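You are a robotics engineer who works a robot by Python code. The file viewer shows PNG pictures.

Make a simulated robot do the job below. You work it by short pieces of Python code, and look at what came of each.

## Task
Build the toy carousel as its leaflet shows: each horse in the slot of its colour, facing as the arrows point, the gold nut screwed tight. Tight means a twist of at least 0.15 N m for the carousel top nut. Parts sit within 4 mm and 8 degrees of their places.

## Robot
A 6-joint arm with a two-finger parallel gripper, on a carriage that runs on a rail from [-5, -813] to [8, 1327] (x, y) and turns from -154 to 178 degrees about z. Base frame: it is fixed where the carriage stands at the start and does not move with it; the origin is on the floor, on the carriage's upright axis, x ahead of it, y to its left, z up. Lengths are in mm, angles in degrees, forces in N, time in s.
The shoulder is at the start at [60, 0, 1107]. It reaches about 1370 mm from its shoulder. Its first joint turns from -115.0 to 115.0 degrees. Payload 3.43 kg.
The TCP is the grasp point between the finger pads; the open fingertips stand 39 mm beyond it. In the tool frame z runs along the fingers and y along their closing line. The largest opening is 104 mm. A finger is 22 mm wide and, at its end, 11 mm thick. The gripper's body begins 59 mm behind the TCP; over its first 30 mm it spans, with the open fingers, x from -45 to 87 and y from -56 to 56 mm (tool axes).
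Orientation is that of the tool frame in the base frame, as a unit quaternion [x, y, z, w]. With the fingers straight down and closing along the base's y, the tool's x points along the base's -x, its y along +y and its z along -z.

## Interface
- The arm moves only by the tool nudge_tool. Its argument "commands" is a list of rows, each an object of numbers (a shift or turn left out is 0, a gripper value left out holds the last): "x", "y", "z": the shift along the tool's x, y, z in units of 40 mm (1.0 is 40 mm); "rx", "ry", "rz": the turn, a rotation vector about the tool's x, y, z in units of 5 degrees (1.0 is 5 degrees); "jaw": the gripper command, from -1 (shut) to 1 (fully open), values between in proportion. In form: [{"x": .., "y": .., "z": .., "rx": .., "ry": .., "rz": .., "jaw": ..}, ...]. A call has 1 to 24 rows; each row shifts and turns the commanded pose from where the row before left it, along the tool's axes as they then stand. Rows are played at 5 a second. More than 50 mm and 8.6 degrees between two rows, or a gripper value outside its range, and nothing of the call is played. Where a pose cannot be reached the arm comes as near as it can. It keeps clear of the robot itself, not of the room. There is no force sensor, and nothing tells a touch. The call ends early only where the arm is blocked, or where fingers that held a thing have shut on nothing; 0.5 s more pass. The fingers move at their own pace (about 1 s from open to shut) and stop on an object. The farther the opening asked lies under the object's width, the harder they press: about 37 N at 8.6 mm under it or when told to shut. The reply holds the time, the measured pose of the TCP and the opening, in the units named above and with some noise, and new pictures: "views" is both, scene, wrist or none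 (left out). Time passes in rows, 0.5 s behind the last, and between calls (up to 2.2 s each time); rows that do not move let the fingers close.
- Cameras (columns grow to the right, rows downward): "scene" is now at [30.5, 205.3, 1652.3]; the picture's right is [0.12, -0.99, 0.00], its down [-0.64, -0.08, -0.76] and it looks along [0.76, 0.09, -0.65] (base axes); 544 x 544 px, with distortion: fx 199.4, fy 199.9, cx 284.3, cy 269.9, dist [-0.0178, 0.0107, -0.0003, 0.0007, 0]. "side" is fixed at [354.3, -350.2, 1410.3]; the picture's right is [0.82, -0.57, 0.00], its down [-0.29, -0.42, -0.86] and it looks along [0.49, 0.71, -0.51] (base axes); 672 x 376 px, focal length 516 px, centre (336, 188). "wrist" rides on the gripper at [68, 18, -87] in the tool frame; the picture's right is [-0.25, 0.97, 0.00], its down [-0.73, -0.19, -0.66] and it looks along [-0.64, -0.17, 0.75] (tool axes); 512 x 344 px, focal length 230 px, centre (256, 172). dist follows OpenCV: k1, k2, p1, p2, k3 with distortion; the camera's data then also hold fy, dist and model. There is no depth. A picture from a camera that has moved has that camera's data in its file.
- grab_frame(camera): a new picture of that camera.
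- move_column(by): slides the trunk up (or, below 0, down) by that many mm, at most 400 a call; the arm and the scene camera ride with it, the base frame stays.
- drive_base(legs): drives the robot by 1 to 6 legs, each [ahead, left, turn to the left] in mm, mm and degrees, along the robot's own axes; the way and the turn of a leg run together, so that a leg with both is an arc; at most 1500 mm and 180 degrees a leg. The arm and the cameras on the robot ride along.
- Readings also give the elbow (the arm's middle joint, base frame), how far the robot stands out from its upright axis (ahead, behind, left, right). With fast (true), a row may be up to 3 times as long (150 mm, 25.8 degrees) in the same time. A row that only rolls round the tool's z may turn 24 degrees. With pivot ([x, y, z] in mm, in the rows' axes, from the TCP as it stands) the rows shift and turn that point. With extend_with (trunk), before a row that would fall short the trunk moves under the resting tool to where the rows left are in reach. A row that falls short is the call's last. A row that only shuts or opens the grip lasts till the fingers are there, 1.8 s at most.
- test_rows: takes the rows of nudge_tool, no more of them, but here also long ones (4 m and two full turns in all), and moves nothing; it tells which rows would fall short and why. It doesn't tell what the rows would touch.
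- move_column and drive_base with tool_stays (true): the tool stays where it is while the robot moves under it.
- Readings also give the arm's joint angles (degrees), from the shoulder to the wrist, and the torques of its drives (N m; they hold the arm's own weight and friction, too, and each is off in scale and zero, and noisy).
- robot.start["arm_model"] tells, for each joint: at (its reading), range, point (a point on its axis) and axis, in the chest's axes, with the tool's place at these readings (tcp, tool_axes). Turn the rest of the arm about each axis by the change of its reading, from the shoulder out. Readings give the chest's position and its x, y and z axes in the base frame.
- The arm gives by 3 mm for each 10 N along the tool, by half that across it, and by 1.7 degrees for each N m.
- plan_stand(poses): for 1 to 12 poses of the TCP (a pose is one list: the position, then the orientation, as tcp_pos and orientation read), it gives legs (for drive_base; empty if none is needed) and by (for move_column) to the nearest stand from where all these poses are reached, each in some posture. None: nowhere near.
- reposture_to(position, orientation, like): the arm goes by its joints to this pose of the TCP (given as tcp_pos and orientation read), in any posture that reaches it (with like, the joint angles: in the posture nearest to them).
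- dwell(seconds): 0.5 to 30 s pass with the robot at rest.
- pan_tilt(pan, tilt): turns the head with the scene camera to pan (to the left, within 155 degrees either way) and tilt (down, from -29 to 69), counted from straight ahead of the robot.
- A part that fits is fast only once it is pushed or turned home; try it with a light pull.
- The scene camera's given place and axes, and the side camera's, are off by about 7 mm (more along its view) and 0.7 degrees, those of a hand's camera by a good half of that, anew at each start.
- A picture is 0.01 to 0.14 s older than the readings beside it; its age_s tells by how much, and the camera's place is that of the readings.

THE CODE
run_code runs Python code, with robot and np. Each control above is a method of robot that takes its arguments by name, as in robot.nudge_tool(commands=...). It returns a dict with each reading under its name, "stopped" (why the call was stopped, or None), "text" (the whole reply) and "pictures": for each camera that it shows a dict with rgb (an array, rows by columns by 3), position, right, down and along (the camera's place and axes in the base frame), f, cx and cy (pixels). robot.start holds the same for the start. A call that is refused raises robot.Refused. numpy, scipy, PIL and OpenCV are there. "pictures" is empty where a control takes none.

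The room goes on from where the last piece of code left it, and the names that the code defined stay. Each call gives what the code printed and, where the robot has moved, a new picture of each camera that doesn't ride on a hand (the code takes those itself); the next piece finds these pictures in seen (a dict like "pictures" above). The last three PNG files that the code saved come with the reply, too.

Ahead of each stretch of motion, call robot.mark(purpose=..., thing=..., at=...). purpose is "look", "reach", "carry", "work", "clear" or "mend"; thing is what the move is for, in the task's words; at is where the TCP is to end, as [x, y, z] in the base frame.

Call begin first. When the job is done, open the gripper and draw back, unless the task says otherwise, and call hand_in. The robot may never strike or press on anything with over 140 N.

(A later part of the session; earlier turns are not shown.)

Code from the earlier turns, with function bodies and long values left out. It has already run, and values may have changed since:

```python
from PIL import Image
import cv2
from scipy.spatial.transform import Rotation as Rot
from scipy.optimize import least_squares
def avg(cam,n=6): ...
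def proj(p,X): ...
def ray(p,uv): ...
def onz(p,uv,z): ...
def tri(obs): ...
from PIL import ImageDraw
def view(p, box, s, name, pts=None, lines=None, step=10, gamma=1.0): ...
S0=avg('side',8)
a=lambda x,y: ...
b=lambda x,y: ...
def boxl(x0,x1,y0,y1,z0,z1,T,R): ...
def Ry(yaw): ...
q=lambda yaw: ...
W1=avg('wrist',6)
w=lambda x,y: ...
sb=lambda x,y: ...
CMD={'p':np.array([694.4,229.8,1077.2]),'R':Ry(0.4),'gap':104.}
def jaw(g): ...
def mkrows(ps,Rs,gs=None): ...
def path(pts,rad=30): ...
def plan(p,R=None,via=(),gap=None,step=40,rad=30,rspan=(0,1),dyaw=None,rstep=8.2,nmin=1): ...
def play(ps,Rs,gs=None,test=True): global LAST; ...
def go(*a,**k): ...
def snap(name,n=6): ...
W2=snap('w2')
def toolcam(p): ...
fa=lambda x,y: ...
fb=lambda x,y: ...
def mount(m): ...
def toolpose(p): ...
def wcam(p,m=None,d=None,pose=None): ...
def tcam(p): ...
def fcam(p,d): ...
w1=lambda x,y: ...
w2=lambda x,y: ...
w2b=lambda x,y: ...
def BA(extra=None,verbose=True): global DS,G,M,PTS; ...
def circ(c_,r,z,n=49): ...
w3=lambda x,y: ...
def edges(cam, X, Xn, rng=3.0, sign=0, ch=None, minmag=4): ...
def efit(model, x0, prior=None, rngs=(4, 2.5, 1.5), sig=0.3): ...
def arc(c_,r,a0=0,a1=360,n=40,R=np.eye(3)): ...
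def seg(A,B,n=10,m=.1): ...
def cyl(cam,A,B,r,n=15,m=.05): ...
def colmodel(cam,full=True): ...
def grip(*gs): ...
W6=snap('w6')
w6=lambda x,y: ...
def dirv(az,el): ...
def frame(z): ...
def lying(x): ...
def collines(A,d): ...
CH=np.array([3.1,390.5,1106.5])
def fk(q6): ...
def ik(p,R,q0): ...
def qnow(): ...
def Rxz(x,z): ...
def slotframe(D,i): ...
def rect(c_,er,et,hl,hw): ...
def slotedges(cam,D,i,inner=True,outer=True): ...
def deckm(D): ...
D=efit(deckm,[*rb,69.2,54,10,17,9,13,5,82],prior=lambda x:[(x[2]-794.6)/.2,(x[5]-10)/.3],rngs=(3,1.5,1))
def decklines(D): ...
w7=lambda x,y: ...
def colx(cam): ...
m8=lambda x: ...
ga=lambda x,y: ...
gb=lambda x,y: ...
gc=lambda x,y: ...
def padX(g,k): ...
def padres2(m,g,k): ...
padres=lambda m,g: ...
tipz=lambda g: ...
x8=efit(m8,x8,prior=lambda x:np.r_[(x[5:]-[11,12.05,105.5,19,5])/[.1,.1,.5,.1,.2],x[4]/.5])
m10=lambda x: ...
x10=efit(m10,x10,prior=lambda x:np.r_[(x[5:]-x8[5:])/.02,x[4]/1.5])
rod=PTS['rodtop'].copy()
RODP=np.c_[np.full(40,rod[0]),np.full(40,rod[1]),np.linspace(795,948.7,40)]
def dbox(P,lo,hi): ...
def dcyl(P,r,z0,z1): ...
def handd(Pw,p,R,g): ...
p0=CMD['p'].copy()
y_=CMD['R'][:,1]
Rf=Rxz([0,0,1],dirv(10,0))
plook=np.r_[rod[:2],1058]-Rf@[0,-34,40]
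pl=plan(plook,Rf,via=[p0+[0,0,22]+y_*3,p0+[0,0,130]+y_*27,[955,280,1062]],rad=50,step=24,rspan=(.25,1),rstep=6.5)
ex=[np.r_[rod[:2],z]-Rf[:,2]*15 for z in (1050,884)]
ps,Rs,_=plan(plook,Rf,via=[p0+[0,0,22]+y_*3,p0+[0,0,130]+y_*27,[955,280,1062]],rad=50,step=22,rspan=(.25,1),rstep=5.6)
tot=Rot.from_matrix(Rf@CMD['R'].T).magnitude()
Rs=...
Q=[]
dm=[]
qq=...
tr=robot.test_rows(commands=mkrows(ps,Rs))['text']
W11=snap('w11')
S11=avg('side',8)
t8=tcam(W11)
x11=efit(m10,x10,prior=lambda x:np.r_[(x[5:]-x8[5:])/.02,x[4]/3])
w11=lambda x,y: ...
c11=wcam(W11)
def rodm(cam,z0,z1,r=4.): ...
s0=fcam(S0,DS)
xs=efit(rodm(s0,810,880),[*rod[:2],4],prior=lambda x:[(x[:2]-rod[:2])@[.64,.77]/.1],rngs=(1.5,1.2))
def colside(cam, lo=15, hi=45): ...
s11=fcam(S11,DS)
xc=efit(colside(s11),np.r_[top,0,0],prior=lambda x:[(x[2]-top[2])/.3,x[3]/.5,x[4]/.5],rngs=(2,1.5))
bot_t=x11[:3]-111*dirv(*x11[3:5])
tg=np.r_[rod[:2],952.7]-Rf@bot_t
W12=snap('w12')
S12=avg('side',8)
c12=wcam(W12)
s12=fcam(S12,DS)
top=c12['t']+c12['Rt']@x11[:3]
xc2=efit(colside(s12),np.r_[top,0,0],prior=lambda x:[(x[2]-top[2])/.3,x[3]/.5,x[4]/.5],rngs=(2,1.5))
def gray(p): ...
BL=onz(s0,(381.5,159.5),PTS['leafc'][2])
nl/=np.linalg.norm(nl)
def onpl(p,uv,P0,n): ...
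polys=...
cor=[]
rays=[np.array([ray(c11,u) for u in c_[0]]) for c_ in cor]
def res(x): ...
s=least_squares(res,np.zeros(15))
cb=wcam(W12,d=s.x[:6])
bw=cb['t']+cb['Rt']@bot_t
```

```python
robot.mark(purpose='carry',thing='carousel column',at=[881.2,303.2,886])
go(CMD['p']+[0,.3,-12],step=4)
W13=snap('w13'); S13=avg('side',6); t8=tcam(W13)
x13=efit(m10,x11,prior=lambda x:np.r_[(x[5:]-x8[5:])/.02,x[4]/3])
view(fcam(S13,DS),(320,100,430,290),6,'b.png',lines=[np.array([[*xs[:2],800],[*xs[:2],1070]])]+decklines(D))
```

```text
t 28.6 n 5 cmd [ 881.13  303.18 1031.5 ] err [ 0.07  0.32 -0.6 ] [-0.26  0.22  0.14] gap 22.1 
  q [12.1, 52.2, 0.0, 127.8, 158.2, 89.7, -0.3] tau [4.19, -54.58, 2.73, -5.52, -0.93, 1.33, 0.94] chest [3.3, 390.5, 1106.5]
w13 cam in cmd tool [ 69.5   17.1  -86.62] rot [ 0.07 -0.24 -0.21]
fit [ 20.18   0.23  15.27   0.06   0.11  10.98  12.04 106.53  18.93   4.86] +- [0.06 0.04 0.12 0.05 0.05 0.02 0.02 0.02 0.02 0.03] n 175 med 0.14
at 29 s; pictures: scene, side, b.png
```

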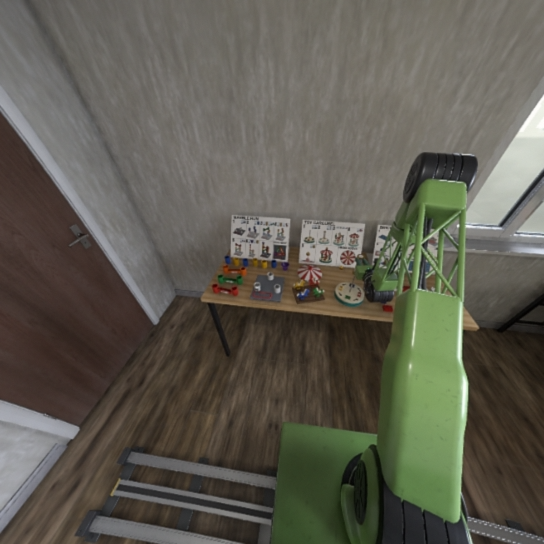

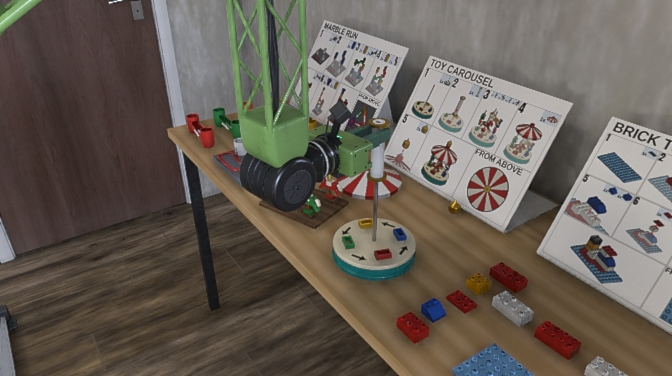

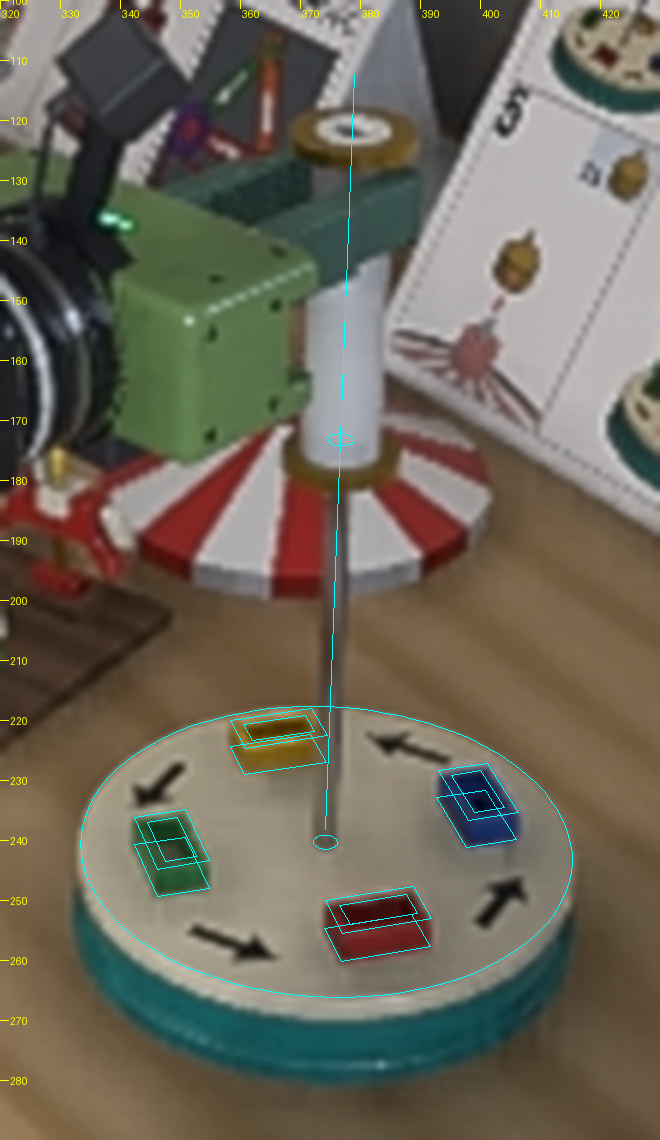

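```python
Rf2=Rot.from_rotvec([.12,-.2,0],degrees=True).as_matrix()@Rf
robot.mark(purpose='carry',thing='carousel column',at=[881.1,303.1,887])
go([881.1,303.1,887],Rf2,step=12,rspan=(0,.2))
W14=snap('w14'); S14=avg('side',6); t8=tcam(W14)
x14=efit(m10,x11,prior=lambda x:np.r_[(x[5:]-x8[5:])/.02,x[4]/3])
view(fcam(S14,DS),(300,140,430,290),7,'b.png',lines=decklines(D)+[circ(rod,19,D[2])])
view(wcam(W14),(0,0,512,344),2.5,'a.png',step=20,lines=decklines(D))
```

```text
t 31.7 n 14 cmd [881.1 303.1 887. ] err [-1.  -1.6 -0.9] [-0.12  0.2   0.07] gap 22.1 
  q [12.1, 65.8, 0.0, 123.5, 158.0, 98.7, -3.5] tau [0.73, -57.27, 2.44, -3.56, -1.42, 1.04, 0.99] chest [3.1, 390.4, 1106.5]
w14 cam in cmd tool [ 67.56  17.68 -88.38] rot [ 0.04 -0.07  0.03]
fit [ 20.11   0.2   15.44   0.12   0.14  10.97  12.04 106.53  18.93   4.86] +- [0.07 0.04 0.13 0.05 0.06 0.02 0.02 0.02 0.02 0.03] n 166 med 0.13
at 32 s; pictures: scene, side, b.png, a.png
```

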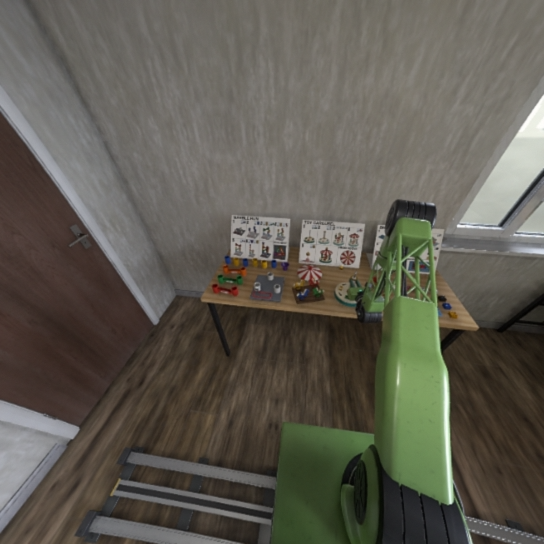

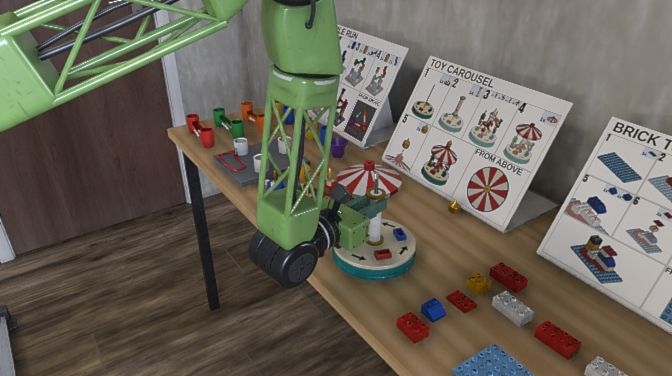

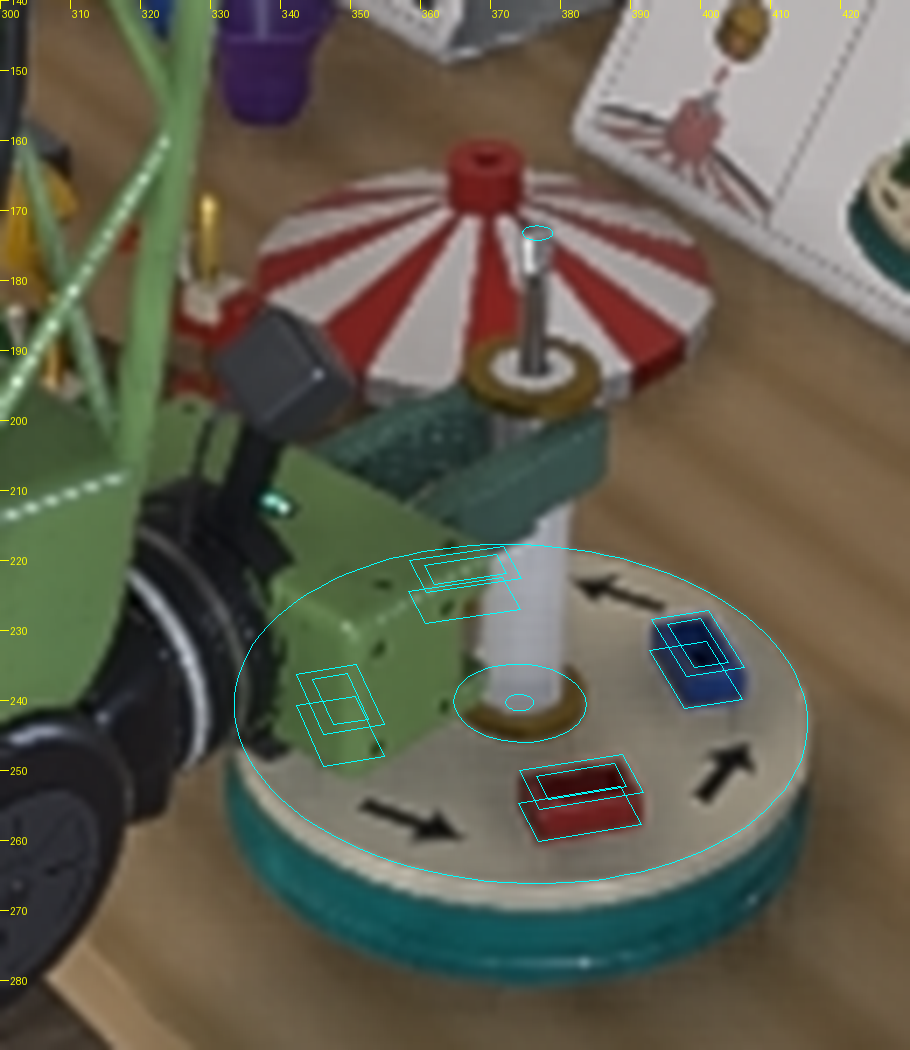

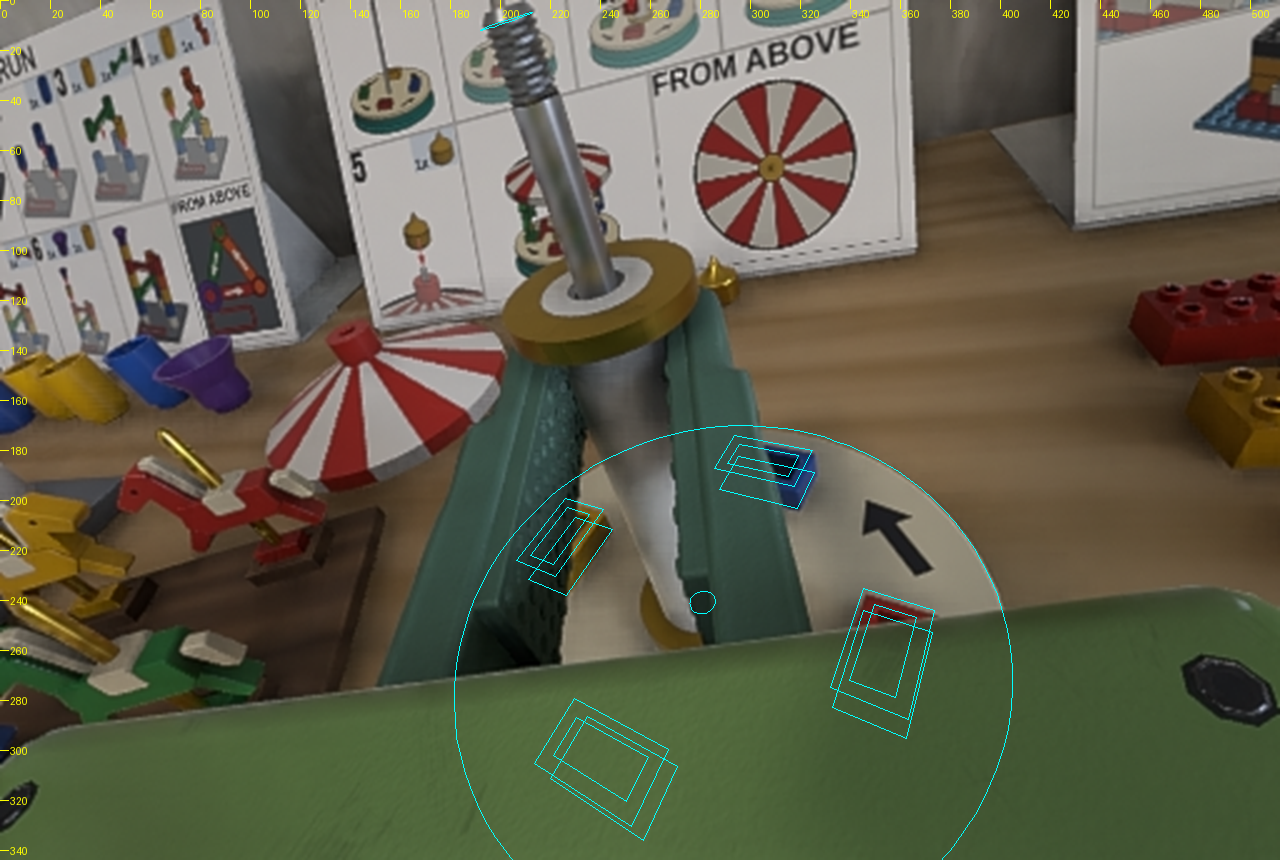

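```python
h1=lambda x,y:(390+x/8,40+y/8); h14=lambda x,y:(x/2.5,y/2.5)
c1=wcam(W1); c14=wcam(W14); c6=wcam(W6); c2=wcam(W2)
HP={}
for k,o in {'g':[(s0,b(575,374)),(c1,h1(500,638))],'r':[(s0,b(797,231)),(c1,h1(526,932)),(c14,h14(164,433)),(c6,h14(1075,78)),(c11,h14(356,618))],
 'y':[(s0,b(473,124)),(c11,h14(214,656)),(cb,h14(221,675))]}.items():
    HP[k],e=tri(o); print(k,HP[k],e)
HP['b']=onz(s0,b(245,252),HP['r'][2]); print(HP['b'])
print('tray',tri([(s0,b(650,818)),(c1,h1(35,438))]),tri([(s0,b(990,570)),(c14,h14(381,508)),(c6,h14(940,127))]))
print(onz(s0,b(92,582),766))
def rectify(cam,O,ex,ez,xr,zr,s=8):
    xs_=np.arange(xr[0],xr[1],1/s); zs_=np.arange(zr[1],zr[0],-1/s); XX,ZZ=np.meshgrid(xs_,zs_)
    P=np.array(O)+XX.reshape(-1,1)*ex+ZZ.reshape(-1,1)*np.array(ez); uv=proj(cam,P).reshape(*XX.shape,2).astype(np.float32)-.5
    im=Image.fromarray(cv2.remap(cam['rgb'],uv[...,0],uv[...,1],cv2.INTER_CUBIC)); dr=ImageDraw.Draw(im)
    for x in range(-(-xr[0]//10)*10,xr[1],10):
        dr.text(((x-xr[0])*s,0),str(x),fill=(255,255,0))
        for z in range(-(-zr[0]//10)*10,zr[1],10):
            u,v=(x-xr[0])*s,(zr[1]-z)*s; dr.ellipse([u-1,v-1,u+1,v+1],fill=(0,255,255)); dr.text((0,v-5),str(z),fill=(255,255,0))
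    return im
def hcat(ims,name):
    o=Image.new('RGB',(sum(i.width for i in ims),max(i.height for i in ims)));x=0
    for i in ims: o.paste(i,(x,0)); x+=i.width
    o.save(name)
ex=dirv(108,0); en=dirv(198,0)
hcat([rectify(c14,np.r_[HP['r'][:2],0]+en*6,ex,[0,0,1],(-50,50),(755,870),7),rectify(c1,np.r_[HP['g'][:2],0]+en*6,ex,[0,0,1],(-50,50),(755,870),7)],'a.png')
view(W14,(30,120,210,250),7,'b.png')
view(W6,(350,0,470,145),8,'c.png')
```

```text
g [853.93 488.32 857.91] [array([-0.25,  0.18]), array([-0.08,  0.49])]
r [929.87 514.16 856.96] [array([-0.2 ,  0.66]), array([0.14, 0.36]), array([-0.62, -0.6 ]), array([-0.08,  0.26]), array([-0.1 , -0.06])]
y [900.87 607.52 856.09] [array([-0.01, -0.04]), array([0.14, 0.06]), array([-0.1 , -0.05])]
[824.61 581.02 856.96]
tray (array([841.13, 443.83, 771.36]), [array([-0.49,  0.25]), array([-0.18,  0.75])]) (array([966.61, 489.57, 766.74]), [array([-0.32,  0.17]), array([ 0.22, -0.6 ]), array([-0.06,  0.06])])
[792.44 609.56 766.  ]
at 32 s; pictures: a.png, b.png, c.png
```

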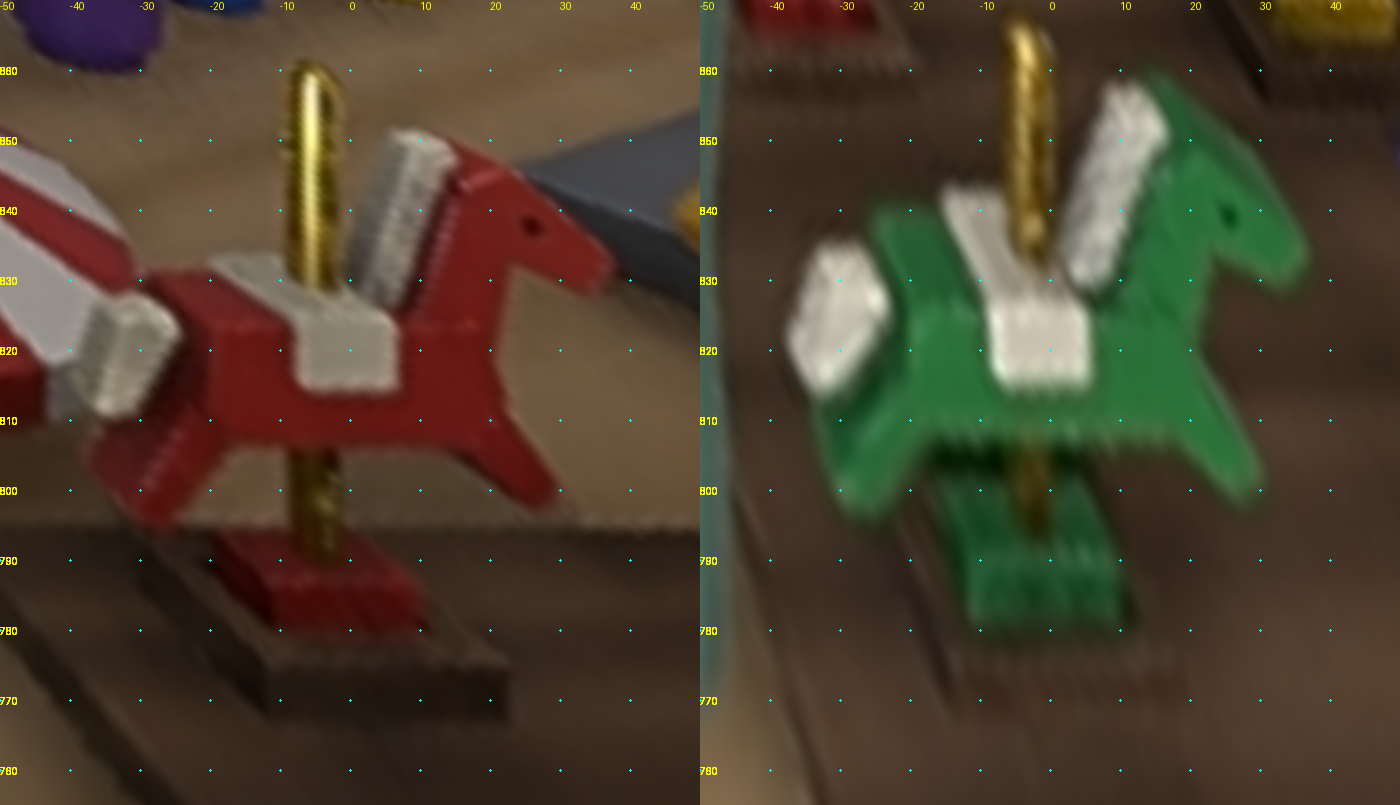

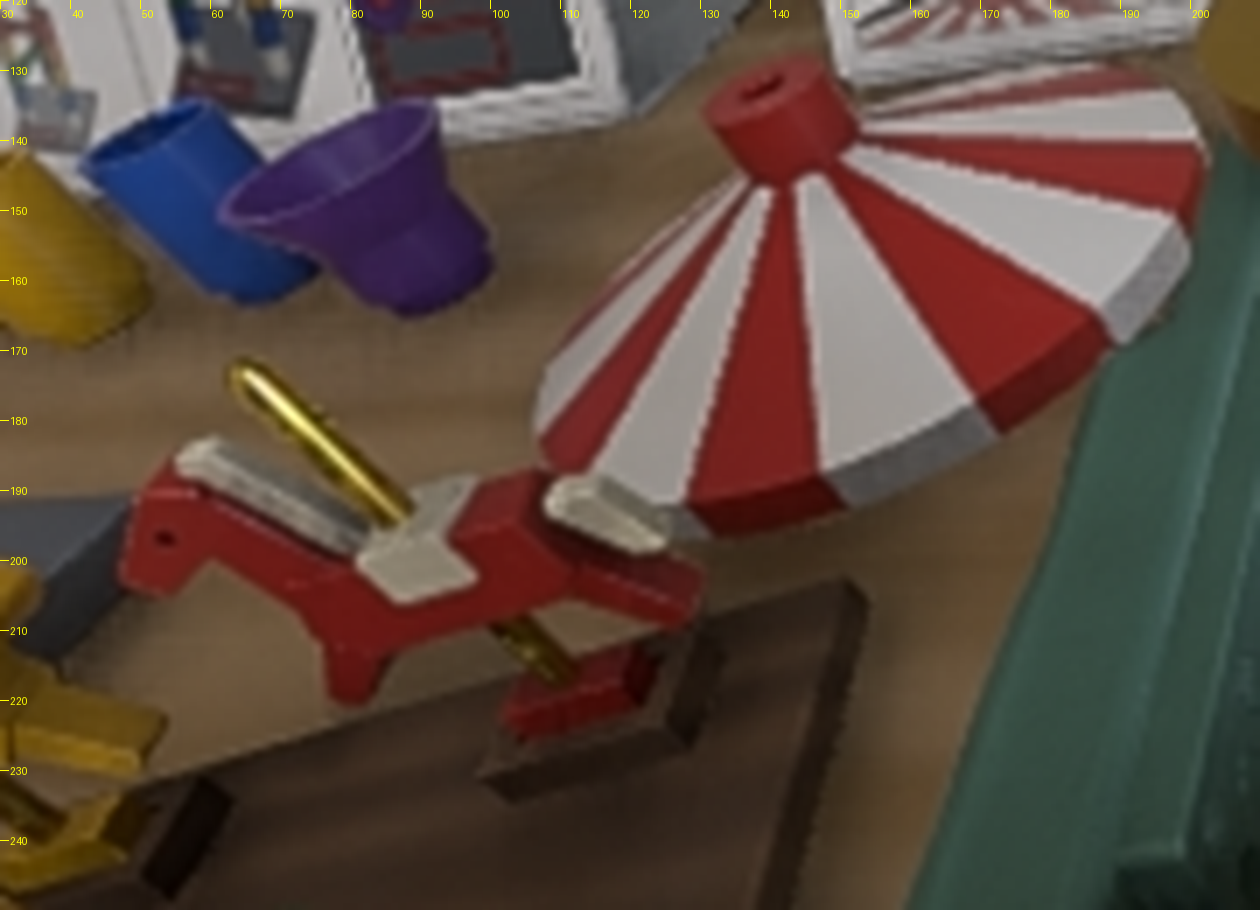

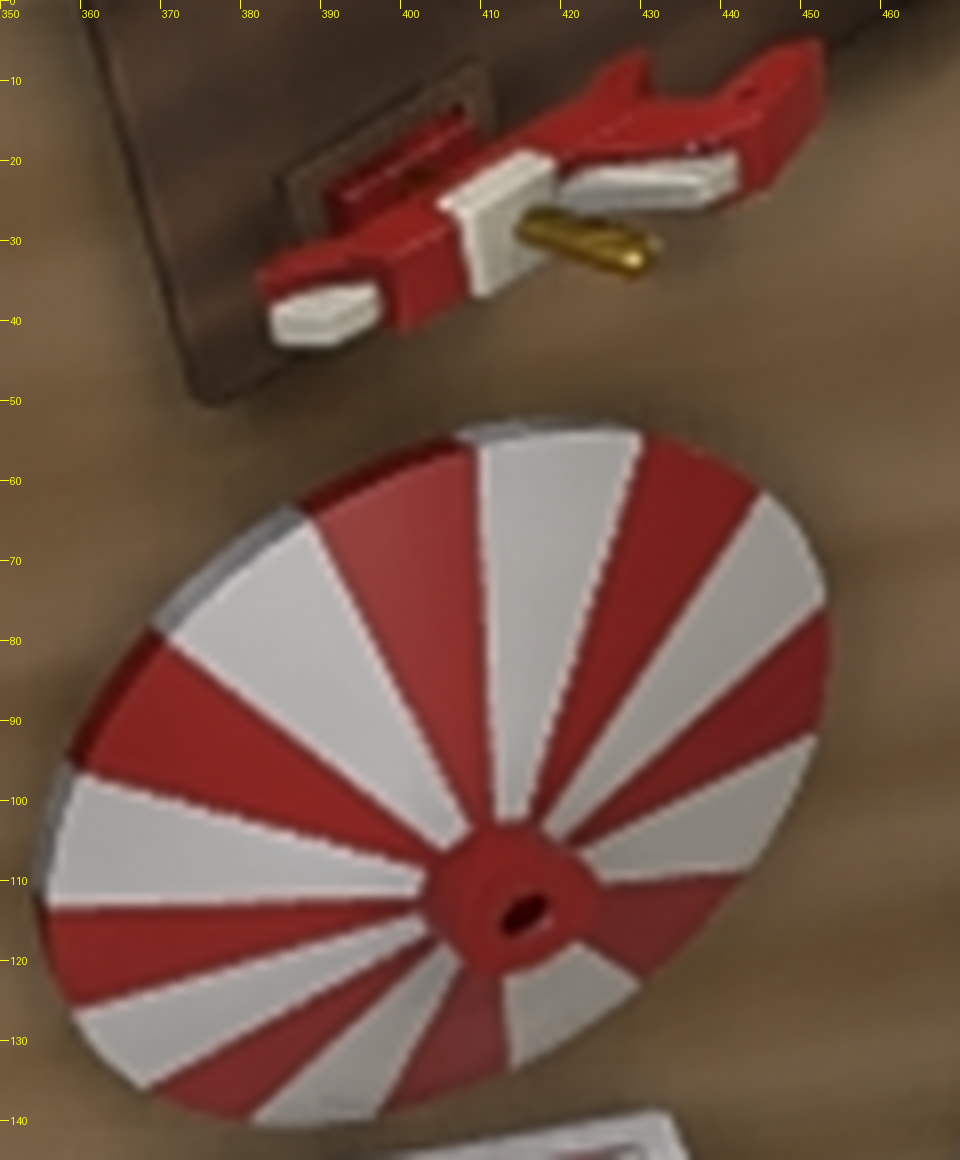

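```python
def Rh(head,lean): 
    h=dirv(head,0); dn=np.array([0,0,-1.]); c_,s_=np.cos(np.radians(lean)),np.sin(np.radians(lean))
    return Rxz(-h*c_+dn*s_,dn*c_+h*s_)
def Rz(a_): return Rot.from_euler('z',a_,degrees=True).as_matrix()
HPTS=np.array([[0,0,z] for z in range(0,91,10)]+[[x,y,z] for y in(-7,7) for x,z in [(-21,57),(-21,40),(21,40),(21,57),(-30,30),(29,32),(37,65),(18,80),(28,74),(-32,48),(-27,59),(0,58),(0,40)]]+[[x,y,0] for x in(-11,11) for y in(-5,5)],float)
ZT=767.
HH={'g':108.5,'r':108.5,'y':-71.5,'b':-71.5}; SI={'y':0,'g':1,'r':2,'b':3}
wrap=lambda a_:(a_+180)%360-180
def slotpose(k): c_,er,et=slotframe(D,SI[k]); return c_,wrap(D[3]+90*SI[k]+90)
STATE={k:(np.r_[HP[k][:2],ZT],HH[k]) for k in HH}
can,e=tri([(s0,a(345,90)),(c6,(350+524/8,912/8)),(c14,(30+764/7,120+88/7))]); print('canopy top',can,e)
cy1=onz(s0,(261,157),812);cy2=onz(s0,(285,139),812); print(cy1,cy2)
def obst(skip=None):
    o={'rod':np.vstack([circ(rod,4,z,9) for z in np.linspace(905,948.7,8)]),'col':np.vstack([circ(rod,19,z,25) for z in (795,800,901,906)]+[circ(rod,12,z,17) for z in range(805,900,10)]),
       'can':np.vstack([circ(can,80,770,30),circ(can,13,can[2],9),circ(can,45,788,20)]),'mar':np.vstack([circ(cy1,19,812,12),circ(cy2,19,812,12)])}
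    for k,(p_,h_) in STATE.items():
        if k!=skip: o[k]=HPTS@Rz(h_).T+p_
    return o
LEAN=28
def tcp_for(foot,head,lean=LEAN,x0=-1,h0=44): 
    R=Rh(head,lean); return np.array(foot)+dirv(head,0)*x0+[0,0,h0]-R[:,2]*23,R
def clear(p,R,g,skip=None):
    best=(1e9,)
    for k,P in obst(skip).items():
        for n,v in handd(P,p,R,g).items():
            if v<best[0]: best=(round(v,1),k,n)
    return best
CH0=CH.copy(); keep=dict(STATE)
for k in 'gbry':
    p_,R_=tcp_for(*STATE[k]); s_,h_=slotpose(k); p2,R2=tcp_for(s_,h_)
    print(k,'pick',clear(p_,R_,30,k),'place',clear(p2,R2,26,k),{n:int(v) for n,v in handd(obst()['rod'],p2,R2,26).items()})
    for dz in (0,-220):
        CH=CH0+[0,0,dz]; print('   ',dz,ik(p_,R_,[0,55,90,0,50,-STATE[k][1]])[0].round(0),ik(p2,R2,[0,55,90,0,50,-h_])[0].round(0))
    STATE[k]=(s_,h_)
CH=CH0.copy(); STATE=keep
```

```text
canopy top [1066.38  540.96  819.1 ] [array([-0.18,  0.12]), array([0.08, 0.08]), array([ 0.17, -0.24])]
[869.66 739.48 812.  ] [975.01 798.85 812.  ]
g pick (np.float64(22.5), 'col', 'cam') place (np.float64(0.0), 'rod', 'body') {'body': 0, 'cam': 62, 'fl': 36, 'wr': 64, 'fing': 29}
    0 [   1.   58.  100.   43.   40. -147.] [ -2.  56. 101. -40.  42. 147.]
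    -220 [   1.   43.   99.   34.   53. -133.] [ -2.  42.  99. -31.  56. 135.]
b pick (np.float64(44.2), 'y', 'fing') place (np.float64(0.0), 'rod', 'body') {'body': 0, 'cam': 62, 'fl': 36, 'wr': 64, 'fing': 29}
    0 [-22.  57. 106. -58.  34. 147.] [  14.   58.   94.   52.   37. -128.]
    -220 [-22.  41. 105. -42.  44. 127.] [  14.   44.   92.   39.   48. -111.]
r pick (np.float64(44.8), 'can', 'fing') place (np.float64(0.0), 'rod', 'body') {'body': 0, 'cam': 62, 'fl': 36, 'wr': 64, 'fing': 29}
    0 [  -1.   62.   88.   38.   46. -138.] [  8.  53. 116.  21. -17.  -9.]
    -220 [  -1.   48.   87.   32.   58. -128.] [  8.  36. 114. -61.   7.  72.]
y pick (np.float64(36.3), 'mar', 'cam') place (np.float64(0.0), 'rod', 'body') {'body': 0, 'cam': 62, 'fl': 36, 'wr': 64, 'fing': 29}
    0 [-22.  60.  94. -48.  39. 135.] [   5.   63.   78.    8.   66. -169.]
    -220 [-22.  46.  93. -38.  50. 120.] [   5.   51.   76.    8.   80. -167.]
at 32 s; pictures: none, as the robot has not moved
```

```python
LEAN=33
def tcp_for(foot,head,lean=33,x0=.5,h0=43): 
    R=Rh(head,lean); return np.array(foot)+dirv(head,0)*x0+[0,0,h0]-R[:,2]*23,R
def check(ps,Rs,g,skip=None,held=None,show=True):
    qq=qnow()
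    for p_,R_ in zip(ps,Rs):
        qq,e=ik(p_,R_,qq); ex_=''
        if held is not None:
            Hh=held@R_.T+p_; ex_=min((round(float(np.linalg.norm(Hh[:,None]-P[None],axis=2).min()),1),k) for k,P in obst(skip).items())
        c_=clear(p_,R_,g,skip)
        print(p_.round(0),qq.round(0),float(c_[0]),c_[1:],ex_)
    if len(ps)<=24: print(robot.test_rows(commands=mkrows(ps,Rs))['text'])
    else: print(robot.test_rows(commands=mkrows(ps[::-2][::-1],Rs[::-2][::-1]))['text'])
pg,Rg=tcp_for(*STATE['g']); hov=pg+[0,0,42]
def p_first(): return plan(hov,Rg,via=[CMD['p']-Rf[:,2]*62+[0,0,6],[800,390,945],hov+[-8,-4,75]],rad=35,step=28,rspan=(.12,.85))
pl=p_first(); check(pl[0],pl[1],38)
view(s11,(300,90,420,200),9,'a.png',lines=boxl(-25,25,-56,56,-59,-105,c11['t'],c11['Rt'])+boxl(26,88,-5,42,-66,-120,c11['t'],c11['Rt']))
```

```text
[867. 301. 888.] [ 13.  66. 125. 157. 100.  -4.] 1.6 ('col', 'fing') 
[842. 297. 891.] [ 13.  65. 128. 157. 102.  -5.] 14.3 ('col', 'fing') 
[829. 299. 895.] [ 12.  63. 131. 161.  97.   1.] 24.3 ('col', 'fing') 
[819. 307. 900.] [ 11.  61. 133. 164.  91.   6.] 30.6 ('col', 'fing') 
[815. 319. 907.] [  9.  58. 135. 168.  83.  12.] 34.0 ('col', 'fing') 
[812. 330. 913.] [  8.  55. 135. 171.  74.  18.] 37.8 ('col', 'fing') 
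[810. 343. 920.] [  6.  52. 134. 172.  65.  23.] 44.1 ('col', 'fing') 
[807. 355. 926.] [  5.  49. 133. 173.  55.  29.] 52.5 ('col', 'fing') 
[805. 367. 932.] [  4.  47. 132. 173.  45.  35.] 62.7 ('col', 'fing') 
[805. 379. 938.] [  3.  45. 130. 171.  35.  43.] 73.0 ('col', 'fing') 
[807. 392. 942.] [  2.  44. 127. 165.  25.  54.] 83.5 ('col', 'fing') 
[811. 405. 944.] [  2.  44. 124. 151.  16.  73.] 90.6 ('g', 'fing') 
[817. 418. 945.] [  1.  44. 121. 116.  11. 113.] 83.5 ('rod', 'cam') 
[824. 430. 946.] [  1.  44. 117.  73.  14. 161.] 73.4 ('rod', 'cam') 
[831. 442. 946.] [  1.  45. 113.  53.  20. 186.] 65.5 ('rod', 'cam') 
[838. 453. 945.] [  1.  47. 109.  45.  28. 198.] 60.2 ('rod', 'cam') 
[845. 464. 939.] [  1.  48. 106.  43.  36. 206.] 57.1 ('rod', 'cam') 
[850. 471. 929.] [  2.  51. 103.  42.  43. 211.] 47.0 ('g', 'fing') 
[853. 475. 913.] [  2.  53. 100.  43.  48. 214.] 31.3 ('g', 'fing') 
[856. 476. 885.] [  2.  55. 100.  44.  47. 213.] 17.7 ('g', 'fing') 
[858. 477. 871.] [  2.  56.  99.  45.  47. 212.] 15.4 ('g', 'fing') 
would fall short: row 5, 6, 7, 8, 10, 19 (row 5: joint 4 at its end (1 is at the shoulder); short by 10.0 mm and 6.0 degrees; another posture of the arm reaches the last pose; with extend_with the robot looks for a place from which the rows are in reach)
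at 32 s; pictures: scene, side, a.png
```

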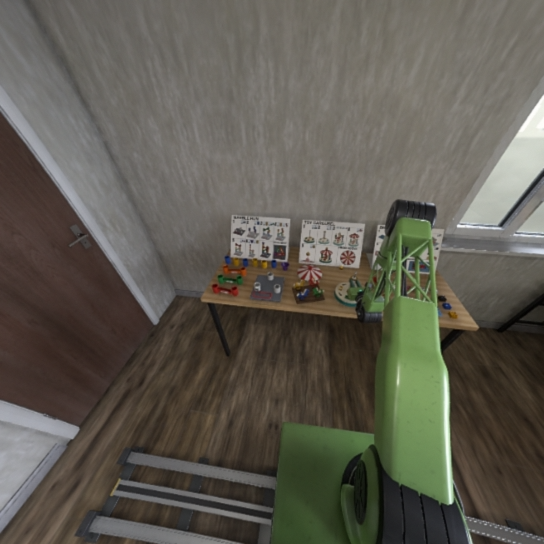

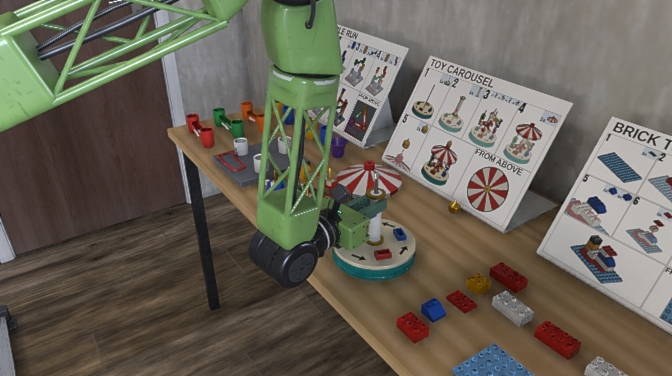

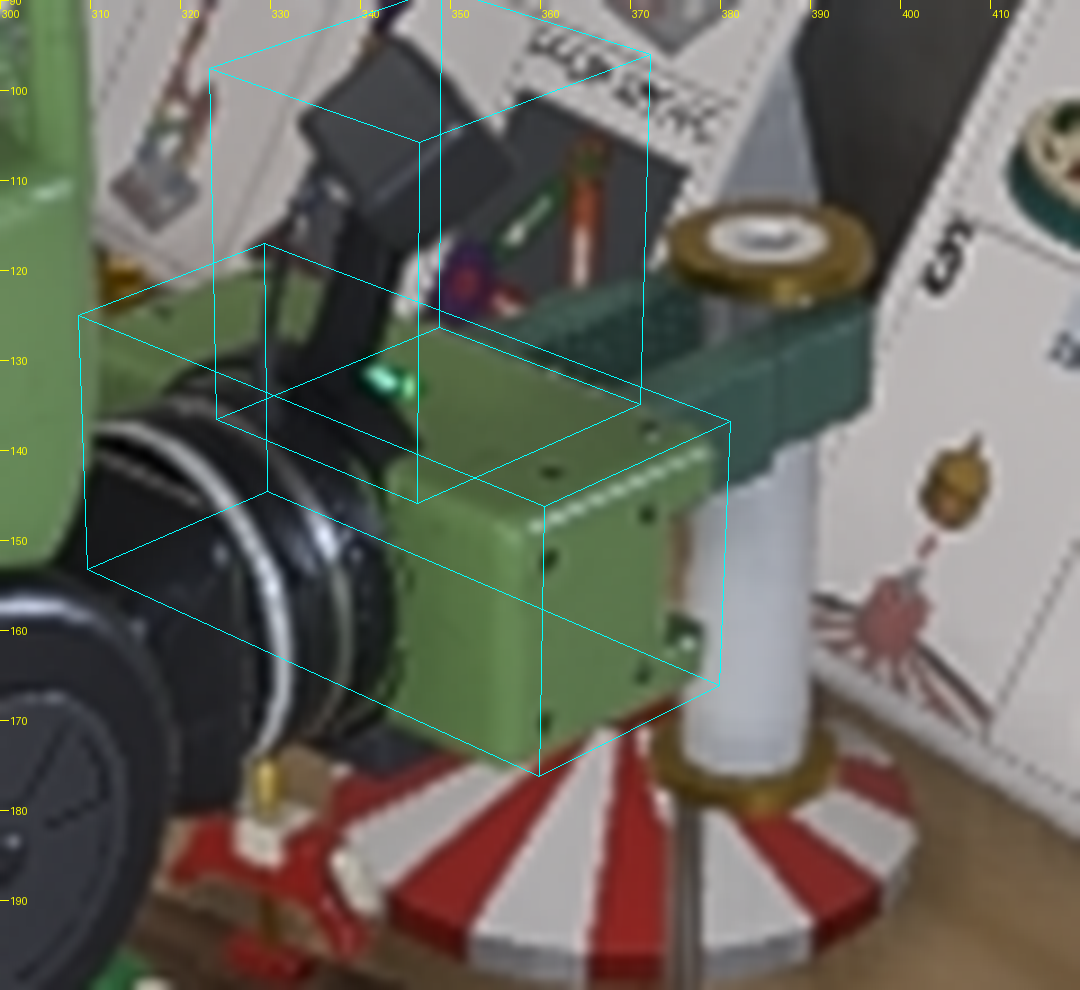

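```python
def planj(p,R,qlike,via=(),gap=None,step=30,rad=35,rspan=(0,1),rstep=8.2,start=None):
    p0,R0_,q0=(CMD['p'],CMD['R'],qnow()) if start is None else start
    out,s=path([p0]+list(via)+[p],rad); L=s[-1]
    pos=lambda x:np.array([np.interp(x*L,s,out[:,k]) for k in range(3)])
    qa=q0
    for x in np.linspace(0,rspan[0],6): qa,_=ik(pos(x),R0_,qa)
    qb,_=ik(p,R,np.r_[q0[:3],qlike])
    for x in np.linspace(1,rspan[1],6): qb,_=ik(pos(x),R,qb)
    def ori(x):
        if x<=rspan[0]: return R0_
        if x>=rspan[1]: return R
        f=(x-rspan[0])/(rspan[1]-rspan[0]); qq=qa+(qb-qa)*f; pp=pos(x)
        q3=least_squares(lambda v:fk(np.r_[v,qq[3:]])[0]-pp,qq[:3]).x
        return fk(np.r_[q3,qq[3:]])[1]
    u=np.unique(np.r_[np.linspace(0,1,61),rspan]); Ru=[ori(x) for x in u]
    da=np.array([np.degrees(Rot.from_matrix(Ru[i+1]@Ru[i].T).magnitude()) for i in range(len(u)-1)])
    cost=np.r_[0,np.cumsum(np.maximum(np.diff(u)*L/step,da/rstep))]
    n=int(np.ceil(cost[-1]+1)); wts=np.ones(n); wts[0]=wts[-1]=.5
    uu=np.interp(np.cumsum(wts)/wts.sum()*cost[-1],cost,u)
    print('wrist',qa.round(0),'->',qb.round(0),'rows',n)
    return [pos(x) for x in uu],[ori(x) for x in uu],None if gap is None else [gap]*n
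keep=dict(STATE)
for k in 'bgyr':
    p_,R_=tcp_for(*STATE[k]); s_,h_=slotpose(k); p2,R2=tcp_for(s_,h_)
    print(k,'pick',clear(p_,R_,30,k),'place',clear(p2,R2,26,k)); STATE[k]=(s_,h_)
STATE=keep
pg,Rg=tcp_for(*STATE['b']); hov=pg+[0,0,42]
def p_first(): return planj(hov,Rg,[120,-36,-30],via=[CMD['p']-Rf[:,2]*62+[0,0,6],[790,400,960],hov+[-4,-8,85]],rad=45,step=28,rspan=(.1,.87))
pl=p_first(); check(pl[0],pl[1],40)
```

```text
b pick (np.float64(42.8), 'mar', 'cam') place (np.float64(2.8), 'rod', 'body')
g pick (np.float64(12.1), 'rod', 'wr') place (np.float64(2.9), 'rod', 'body')
y pick (np.float64(24.8), 'mar', 'cam') place (np.float64(2.8), 'rod', 'body')
r pick (np.float64(18.3), 'y', 'cam') place (np.float64(2.9), 'rod', 'body')
wrist [ 13.  66. 129. 156. 103.  -6.] -> [-23.  50. 107. 124. -41. -36.] rows 23
[868. 301. 888.] [ 13.  66. 125. 157. 100.  -4.] 1.9 ('col', 'fing') 
[841. 297. 891.] [ 13.  66. 128. 156. 103.  -6.] 15.4 ('col', 'fing') 
[823. 302. 898.] [ 14.  63. 131. 155.  96.  -7.] 25.4 ('col', 'fing') 
[813. 316. 908.] [ 14.  59. 133. 153.  87.  -9.] 29.2 ('col', 'fing') 
[808. 334. 919.] [ 13.  56. 134. 151.  78. -11.] 32.9 ('col', 'fing') 
[804. 351. 929.] [ 12.  53. 134. 149.  69. -13.] 43.3 ('col', 'fing') 
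[799. 368. 940.] [ 10.  50. 133. 147.  61. -15.] 56.7 ('col', 'fing') 
[796. 385. 948.] [  8.  47. 132. 145.  52. -17.] 71.9 ('col', 'fing') 
[794. 403. 954.] [  6.  45. 131. 143.  44. -18.] 87.5 ('col', 'fing') 
[794. 421. 958.] [  4.  44. 130. 141.  36. -20.] 102.8 ('col', 'fing') 
[796. 439. 959.] [  2.  43. 128. 139.  28. -22.] 99.7 ('g', 'fing') 
[798. 457. 959.] [ -1.  42. 126. 138.  21. -23.] 94.5 ('g', 'fing') 
[801. 474. 959.] [ -3.  42. 124. 136.  13. -25.] 87.9 ('g', 'fing') 
[803. 491. 958.] [ -6.  42. 121. 134.   6. -26.] 84.0 ('g', 'fing') 
[806. 508. 958.] [ -9.  42. 119. 133.  -2. -28.] 83.2 ('g', 'fing') 
[808. 525. 957.] [-12.  43. 117. 131.  -9. -29.] 85.8 ('g', 'fing') 
[811. 542. 957.] [-15.  44. 115. 129. -16. -31.] 80.4 ('b', 'fing') 
[813. 559. 955.] [-17.  45. 113. 128. -24. -33.] 73.7 ('b', 'fing') 
[816. 573. 947.] [-20.  47. 110. 126. -31. -34.] 64.3 ('b', 'fing') 
[817. 583. 934.] [-22.  49. 108. 125. -38. -36.] 50.8 ('b', 'fing') 
[819. 589. 912.] [-23.  51. 107. 123. -40. -35.] 31.5 ('b', 'fing') 
[820. 591. 885.] [-23.  53. 106. 122. -40. -33.] 19.1 ('b', 'fing') 
[821. 592. 871.] [-23.  54. 106. 121. -39. -32.] 16.0 ('b', 'fing') 
would fall short: row 20, 21, 22, 23 (row 20: the arm would meet the robot's body; short by 7.0 mm and 3.0 degrees; no clear posture reaches the last pose from here; it does with the tool turned by [7.0, 12.0, -6.0] degrees about the base axes; with extend_with the robot looks for a place from which the rows are in reach)
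at 32 s; pictures: scene, side
```

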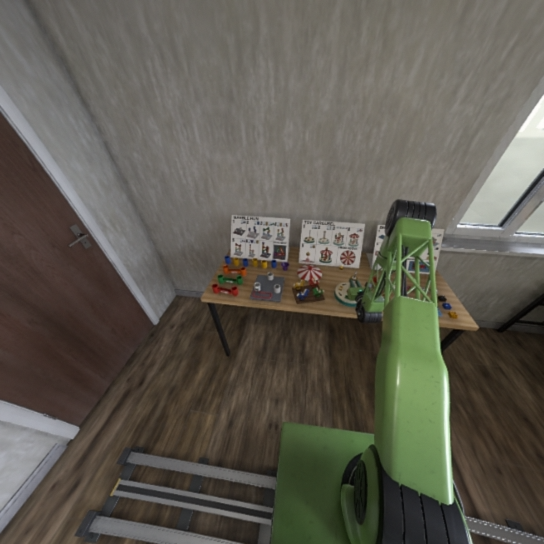

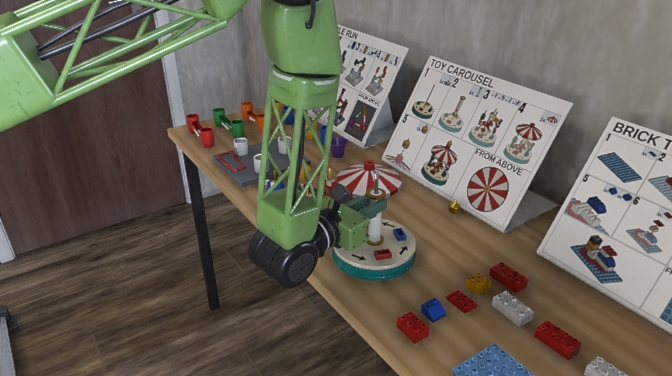

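```python
P7=lambda p_,R_:[float(v) for v in p_]+[float(v) for v in Rot.from_matrix(R_).as_quat()]
poses=[]
for k in 'bgyr':
    poses+=[P7(*tcp_for(*STATE[k])),P7(*tcp_for(*slotpose(k)))]
p_,R_=tcp_for(*STATE['b']); poses+=[P7(p_+[0,0,130],R_),P7([1066,541,830],Ry(0)),P7([1146,323,790],Ry(0)),P7([1146,323,900],Ry(0))]
print(robot.plan_stand(poses=poses)['text'])
for dy,dz in ((70,0),(110,0),(110,-300)):
    CH=CH0+[.7,dy,dz]; print(dy,dz)
    for k in 'bgyr':
        p_,R_=tcp_for(*STATE[k]); s_,h_=slotpose(k); p2,R2=tcp_for(s_,h_)
        print('   ',k,ik(p_,R_,[0,55,90,0,50,-STATE[k][1]])[0].round(0),ik(p2,R2,[0,55,90,0,50,-h_])[0].round(0))
    print('   nut',ik(np.array([1146,323,790.]),Ry(0),[0,65,60,0,50,0])[0].round(0))
CH=CH0.copy()
```

```text
legs: [[0.7, 62.7, 0.0]]
by: 0.0
70 0
    b [-18.  57. 109. -69.  36. 155.] [  20.   60.   91.   53.   43. -133.]
    g [   7.   59.   98.   43.   47. -152.] [  1.  57. 100. -46.  46. 149.]
    y [-18.  60.  97. -59.  39. 142.] [   9.   65.   74.    7.   74. -172.]
    r [   5.   63.   87.   39.   52. -143.] [ 13.  53. 116.  11. -23.  -4.]
   nut [ 8. 77. 47. -0. 56. -7.]
110 0
    b [-15.  57. 111. -74.  35. 157.] [  22.   60.   88.   51.   45. -132.]
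    g [  10.   60.   97.   41.   48. -152.] [  4.  57. 100. -48.  45. 148.]
    y [-16.  59.  99. -62.  38. 143.] [  11.   66.   72.    5.   75. -173.]
    r [   7.   63.   86.   38.   53. -144.] [ 17.  54. 115.   7. -21.  -2.]
   nut [10. 77. 45. -0. 58. -9.]
110 -300
    b [-15.  35. 108. -48.  47. 124.] [  22.   43.   84.   39.   60. -113.]
    g [  10.   40.   94.   32.   66. -137.] [  4.  38.  95. -36.  62. 128.]
    y [-16.  40.  96. -44.  52. 118.] [  11.   50.   67.    5.   95. -172.]
    r [   7.   45.   83.   32.   70. -131.] [ 17.  32. 110. -25.   6.  29.]
   nut [10. 64. 40. -0. 76. -9.]
at 32 s; pictures: scene, side
```

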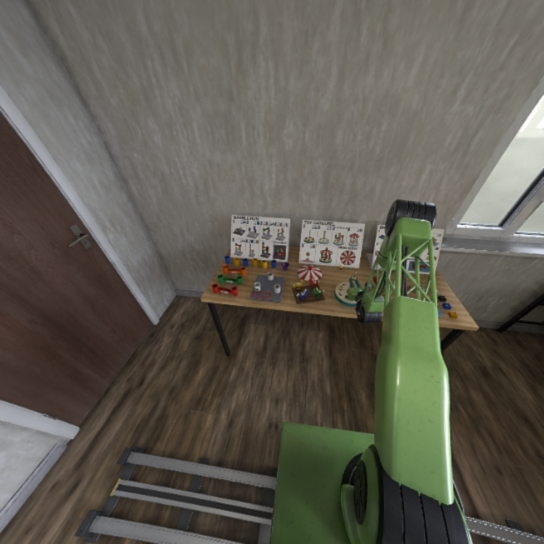

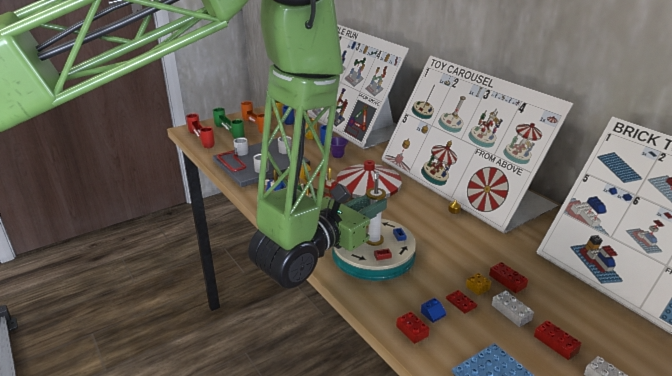

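```python
robot.mark(purpose='work',thing='carousel column',at=[880.6,302.3,883])
go([880.6,302.3,882.5],step=5)
robot.mark(purpose='clear',thing='carousel column',at=[800,400,955])
play([CMD['p']+[0,0,2]],[CMD['R']],[42])
AX=np.array([CH0[0],CH0[1],0]); Rb=Rz(-8)
pre=AX+Rb@(hov+[-3,-6,85]-AX); Rpre=Rb@Rg; print(pre)
pl=planj(pre,Rpre,[130,-30,-30],via=[CMD['p']-Rf[:,2]*62+[0,0,6],[815,370,955]],rad=45,step=28,rspan=(.15,1))
check(pl[0],pl[1],42)
```

```text
t 32.1 n 1 cmd [880.6 302.3 882.5] err [-0.8 -1.2  3.5] [ 0.07 -0.11  0.07] gap 22.1 
  q [12.2, 66.0, 0.0, 123.4, 157.8, 99.0, -3.4] tau [5.34, -46.13, 2.33, -0.76, -0.22, -1.96, 0.92] chest [2.3, 391.2, 1107.1]
t 32.9 n 1 cmd [880.6 302.3 884.5] err [-0.5 -0.3 -1.1] [ 0.16 -0.18  0.14] gap 42.4 
  q [12.2, 66.1, 0.0, 123.3, 157.8, 99.1, -3.4] tau [4.15, -57.65, 2.54, -2.79, -0.71, 1.17, 0.82] chest [1.3, 391.0, 1106.8]
[837.13 471.14 956.29]
wrist [ 13.  66. 128. 156. 103.  -5.] -> [-14.  48. 107. 125. -42. -39.] rows 20
[867. 300. 886.] [ 13.  66. 125. 157. 100.  -4.] 4.3 ('col', 'fing') 
[842. 296. 889.] [ 14.  66. 128. 156. 102.  -6.] 15.1 ('col', 'fing') 
[830. 298. 893.] [ 14.  63. 130. 154.  93.  -8.] 20.7 ('col', 'fing') 
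[821. 304. 900.] [ 14.  59. 132. 152.  84. -10.] 23.4 ('col', 'fing') 
[818. 314. 909.] [ 14.  56. 132. 150.  75. -12.] 22.0 ('col', 'fing') 
[818. 325. 918.] [ 13.  53. 131. 148.  65. -14.] 21.5 ('col', 'fing') 
[817. 335. 926.] [ 12.  51. 130. 146.  56. -16.] 24.8 ('col', 'fing') 
[817. 345. 934.] [ 11.  48. 129. 145.  48. -18.] 29.6 ('col', 'fing') 
[817. 356. 940.] [  9.  47. 128. 143.  39. -20.] 36.3 ('col', 'fing') 
[817. 367. 946.] [  7.  45. 126. 141.  31. -22.] 44.5 ('col', 'fing') 
[819. 378. 950.] [  5.  44. 124. 139.  23. -24.] 53.5 ('col', 'fing') 
[820. 389. 953.] [  3.  43. 122. 138.  15. -26.] 62.5 ('col', 'fing') 
[822. 400. 955.] [  1.  43. 121. 136.   7. -27.] 71.9 ('col', 'fing') 
[824. 412. 955.] [ -1.  43. 119. 134.  -1. -29.] 81.3 ('col', 'fing') 
[826. 423. 956.] [ -4.  43. 116. 133.  -8. -31.] 90.7 ('col', 'fing') 
[829. 433. 956.] [ -6.  44. 114. 131. -16. -33.] 90.0 ('g', 'fing') 
[831. 444. 956.] [ -8.  45. 112. 129. -23. -34.] 83.8 ('g', 'fing') 
[834. 455. 956.] [-11.  46. 110. 128. -31. -36.] 78.4 ('g', 'fing') 
[836. 466. 956.] [-13.  47. 108. 126. -38. -38.] 74.3 ('g', 'fing') 
[837. 471. 956.] [-14.  48. 107. 125. -42. -39.] 72.7 ('g', 'fing') 
every row is in reach
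at 33 s; pictures: scene, side
```

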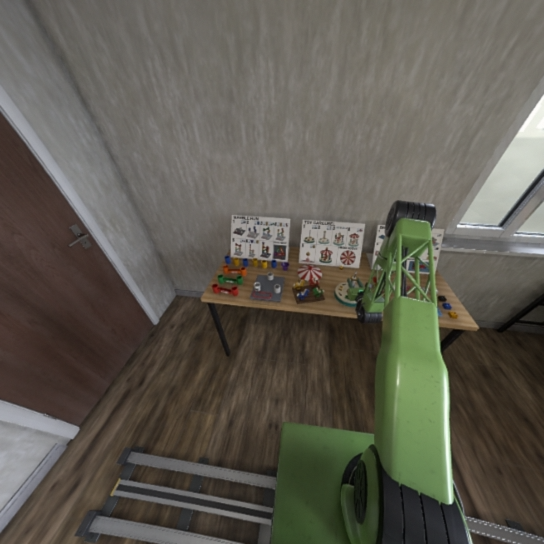

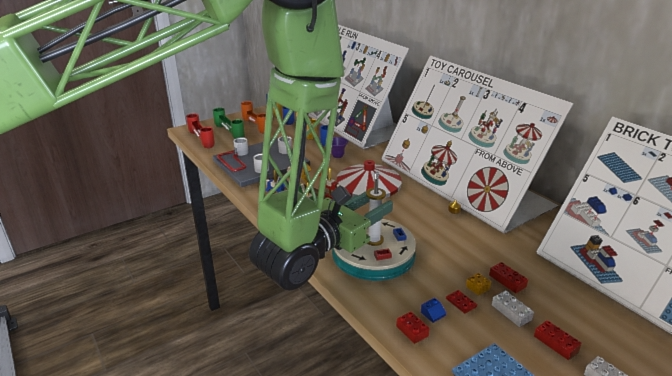

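```python
robot.mark(purpose='reach',thing='blue horse',at=list(hov))
r=play(pl[0],pl[1],[None]*4+[34]*(len(pl[0])-4))
assert not r['stopped']
r=robot.drive_base(legs=[[0,0,8]]); LAST=r; print(r['text'])
```

```text
t 37.4 n 20 cmd [837.13 471.14 956.29] err [1.37 0.46 0.21] [ 0.02 -0.01 -0.26] gap 34.2 
  q [-14.1, 48.0, 0.0, 107.3, 125.4, -41.8, -38.6] tau [3.8, -54.76, 2.37, -10.36, -0.97, -0.71, 0.92] chest [1.3, 390.8, 1106.9]
time_s: 38.5
tcp_pos: [818.7, 581.4, 955.7]
orientation: [0.564, 0.776, -0.166, 0.23]
finger_gap: 34.2
joint angles: [-14.1, 48.0, 0.0, 107.3, 125.3, -41.8, -38.5]
joint torques: [3.85, -54.89, 2.89, -10.42, -0.85, -0.71, 0.88]
elbow: [565.9, 604.6, 1535.5]
trunk travel left (down, up): [-722.0, 268.0]
robot x, y, heading: [-0.2, 391.8, 8.0]
stands out: [888.0, 344.0, 1173.0, 1438.0]
chest position: [1.3, 390.9, 1106.9]
chest axes: [[0.99, 0.1409, 0.0001], [-0.1409, 0.99, 0.0], [-0.0001, 0.0, 1.0]]
head pan, tilt: [6.7, 40.2]
at 38 s; pictures: scene, side
```

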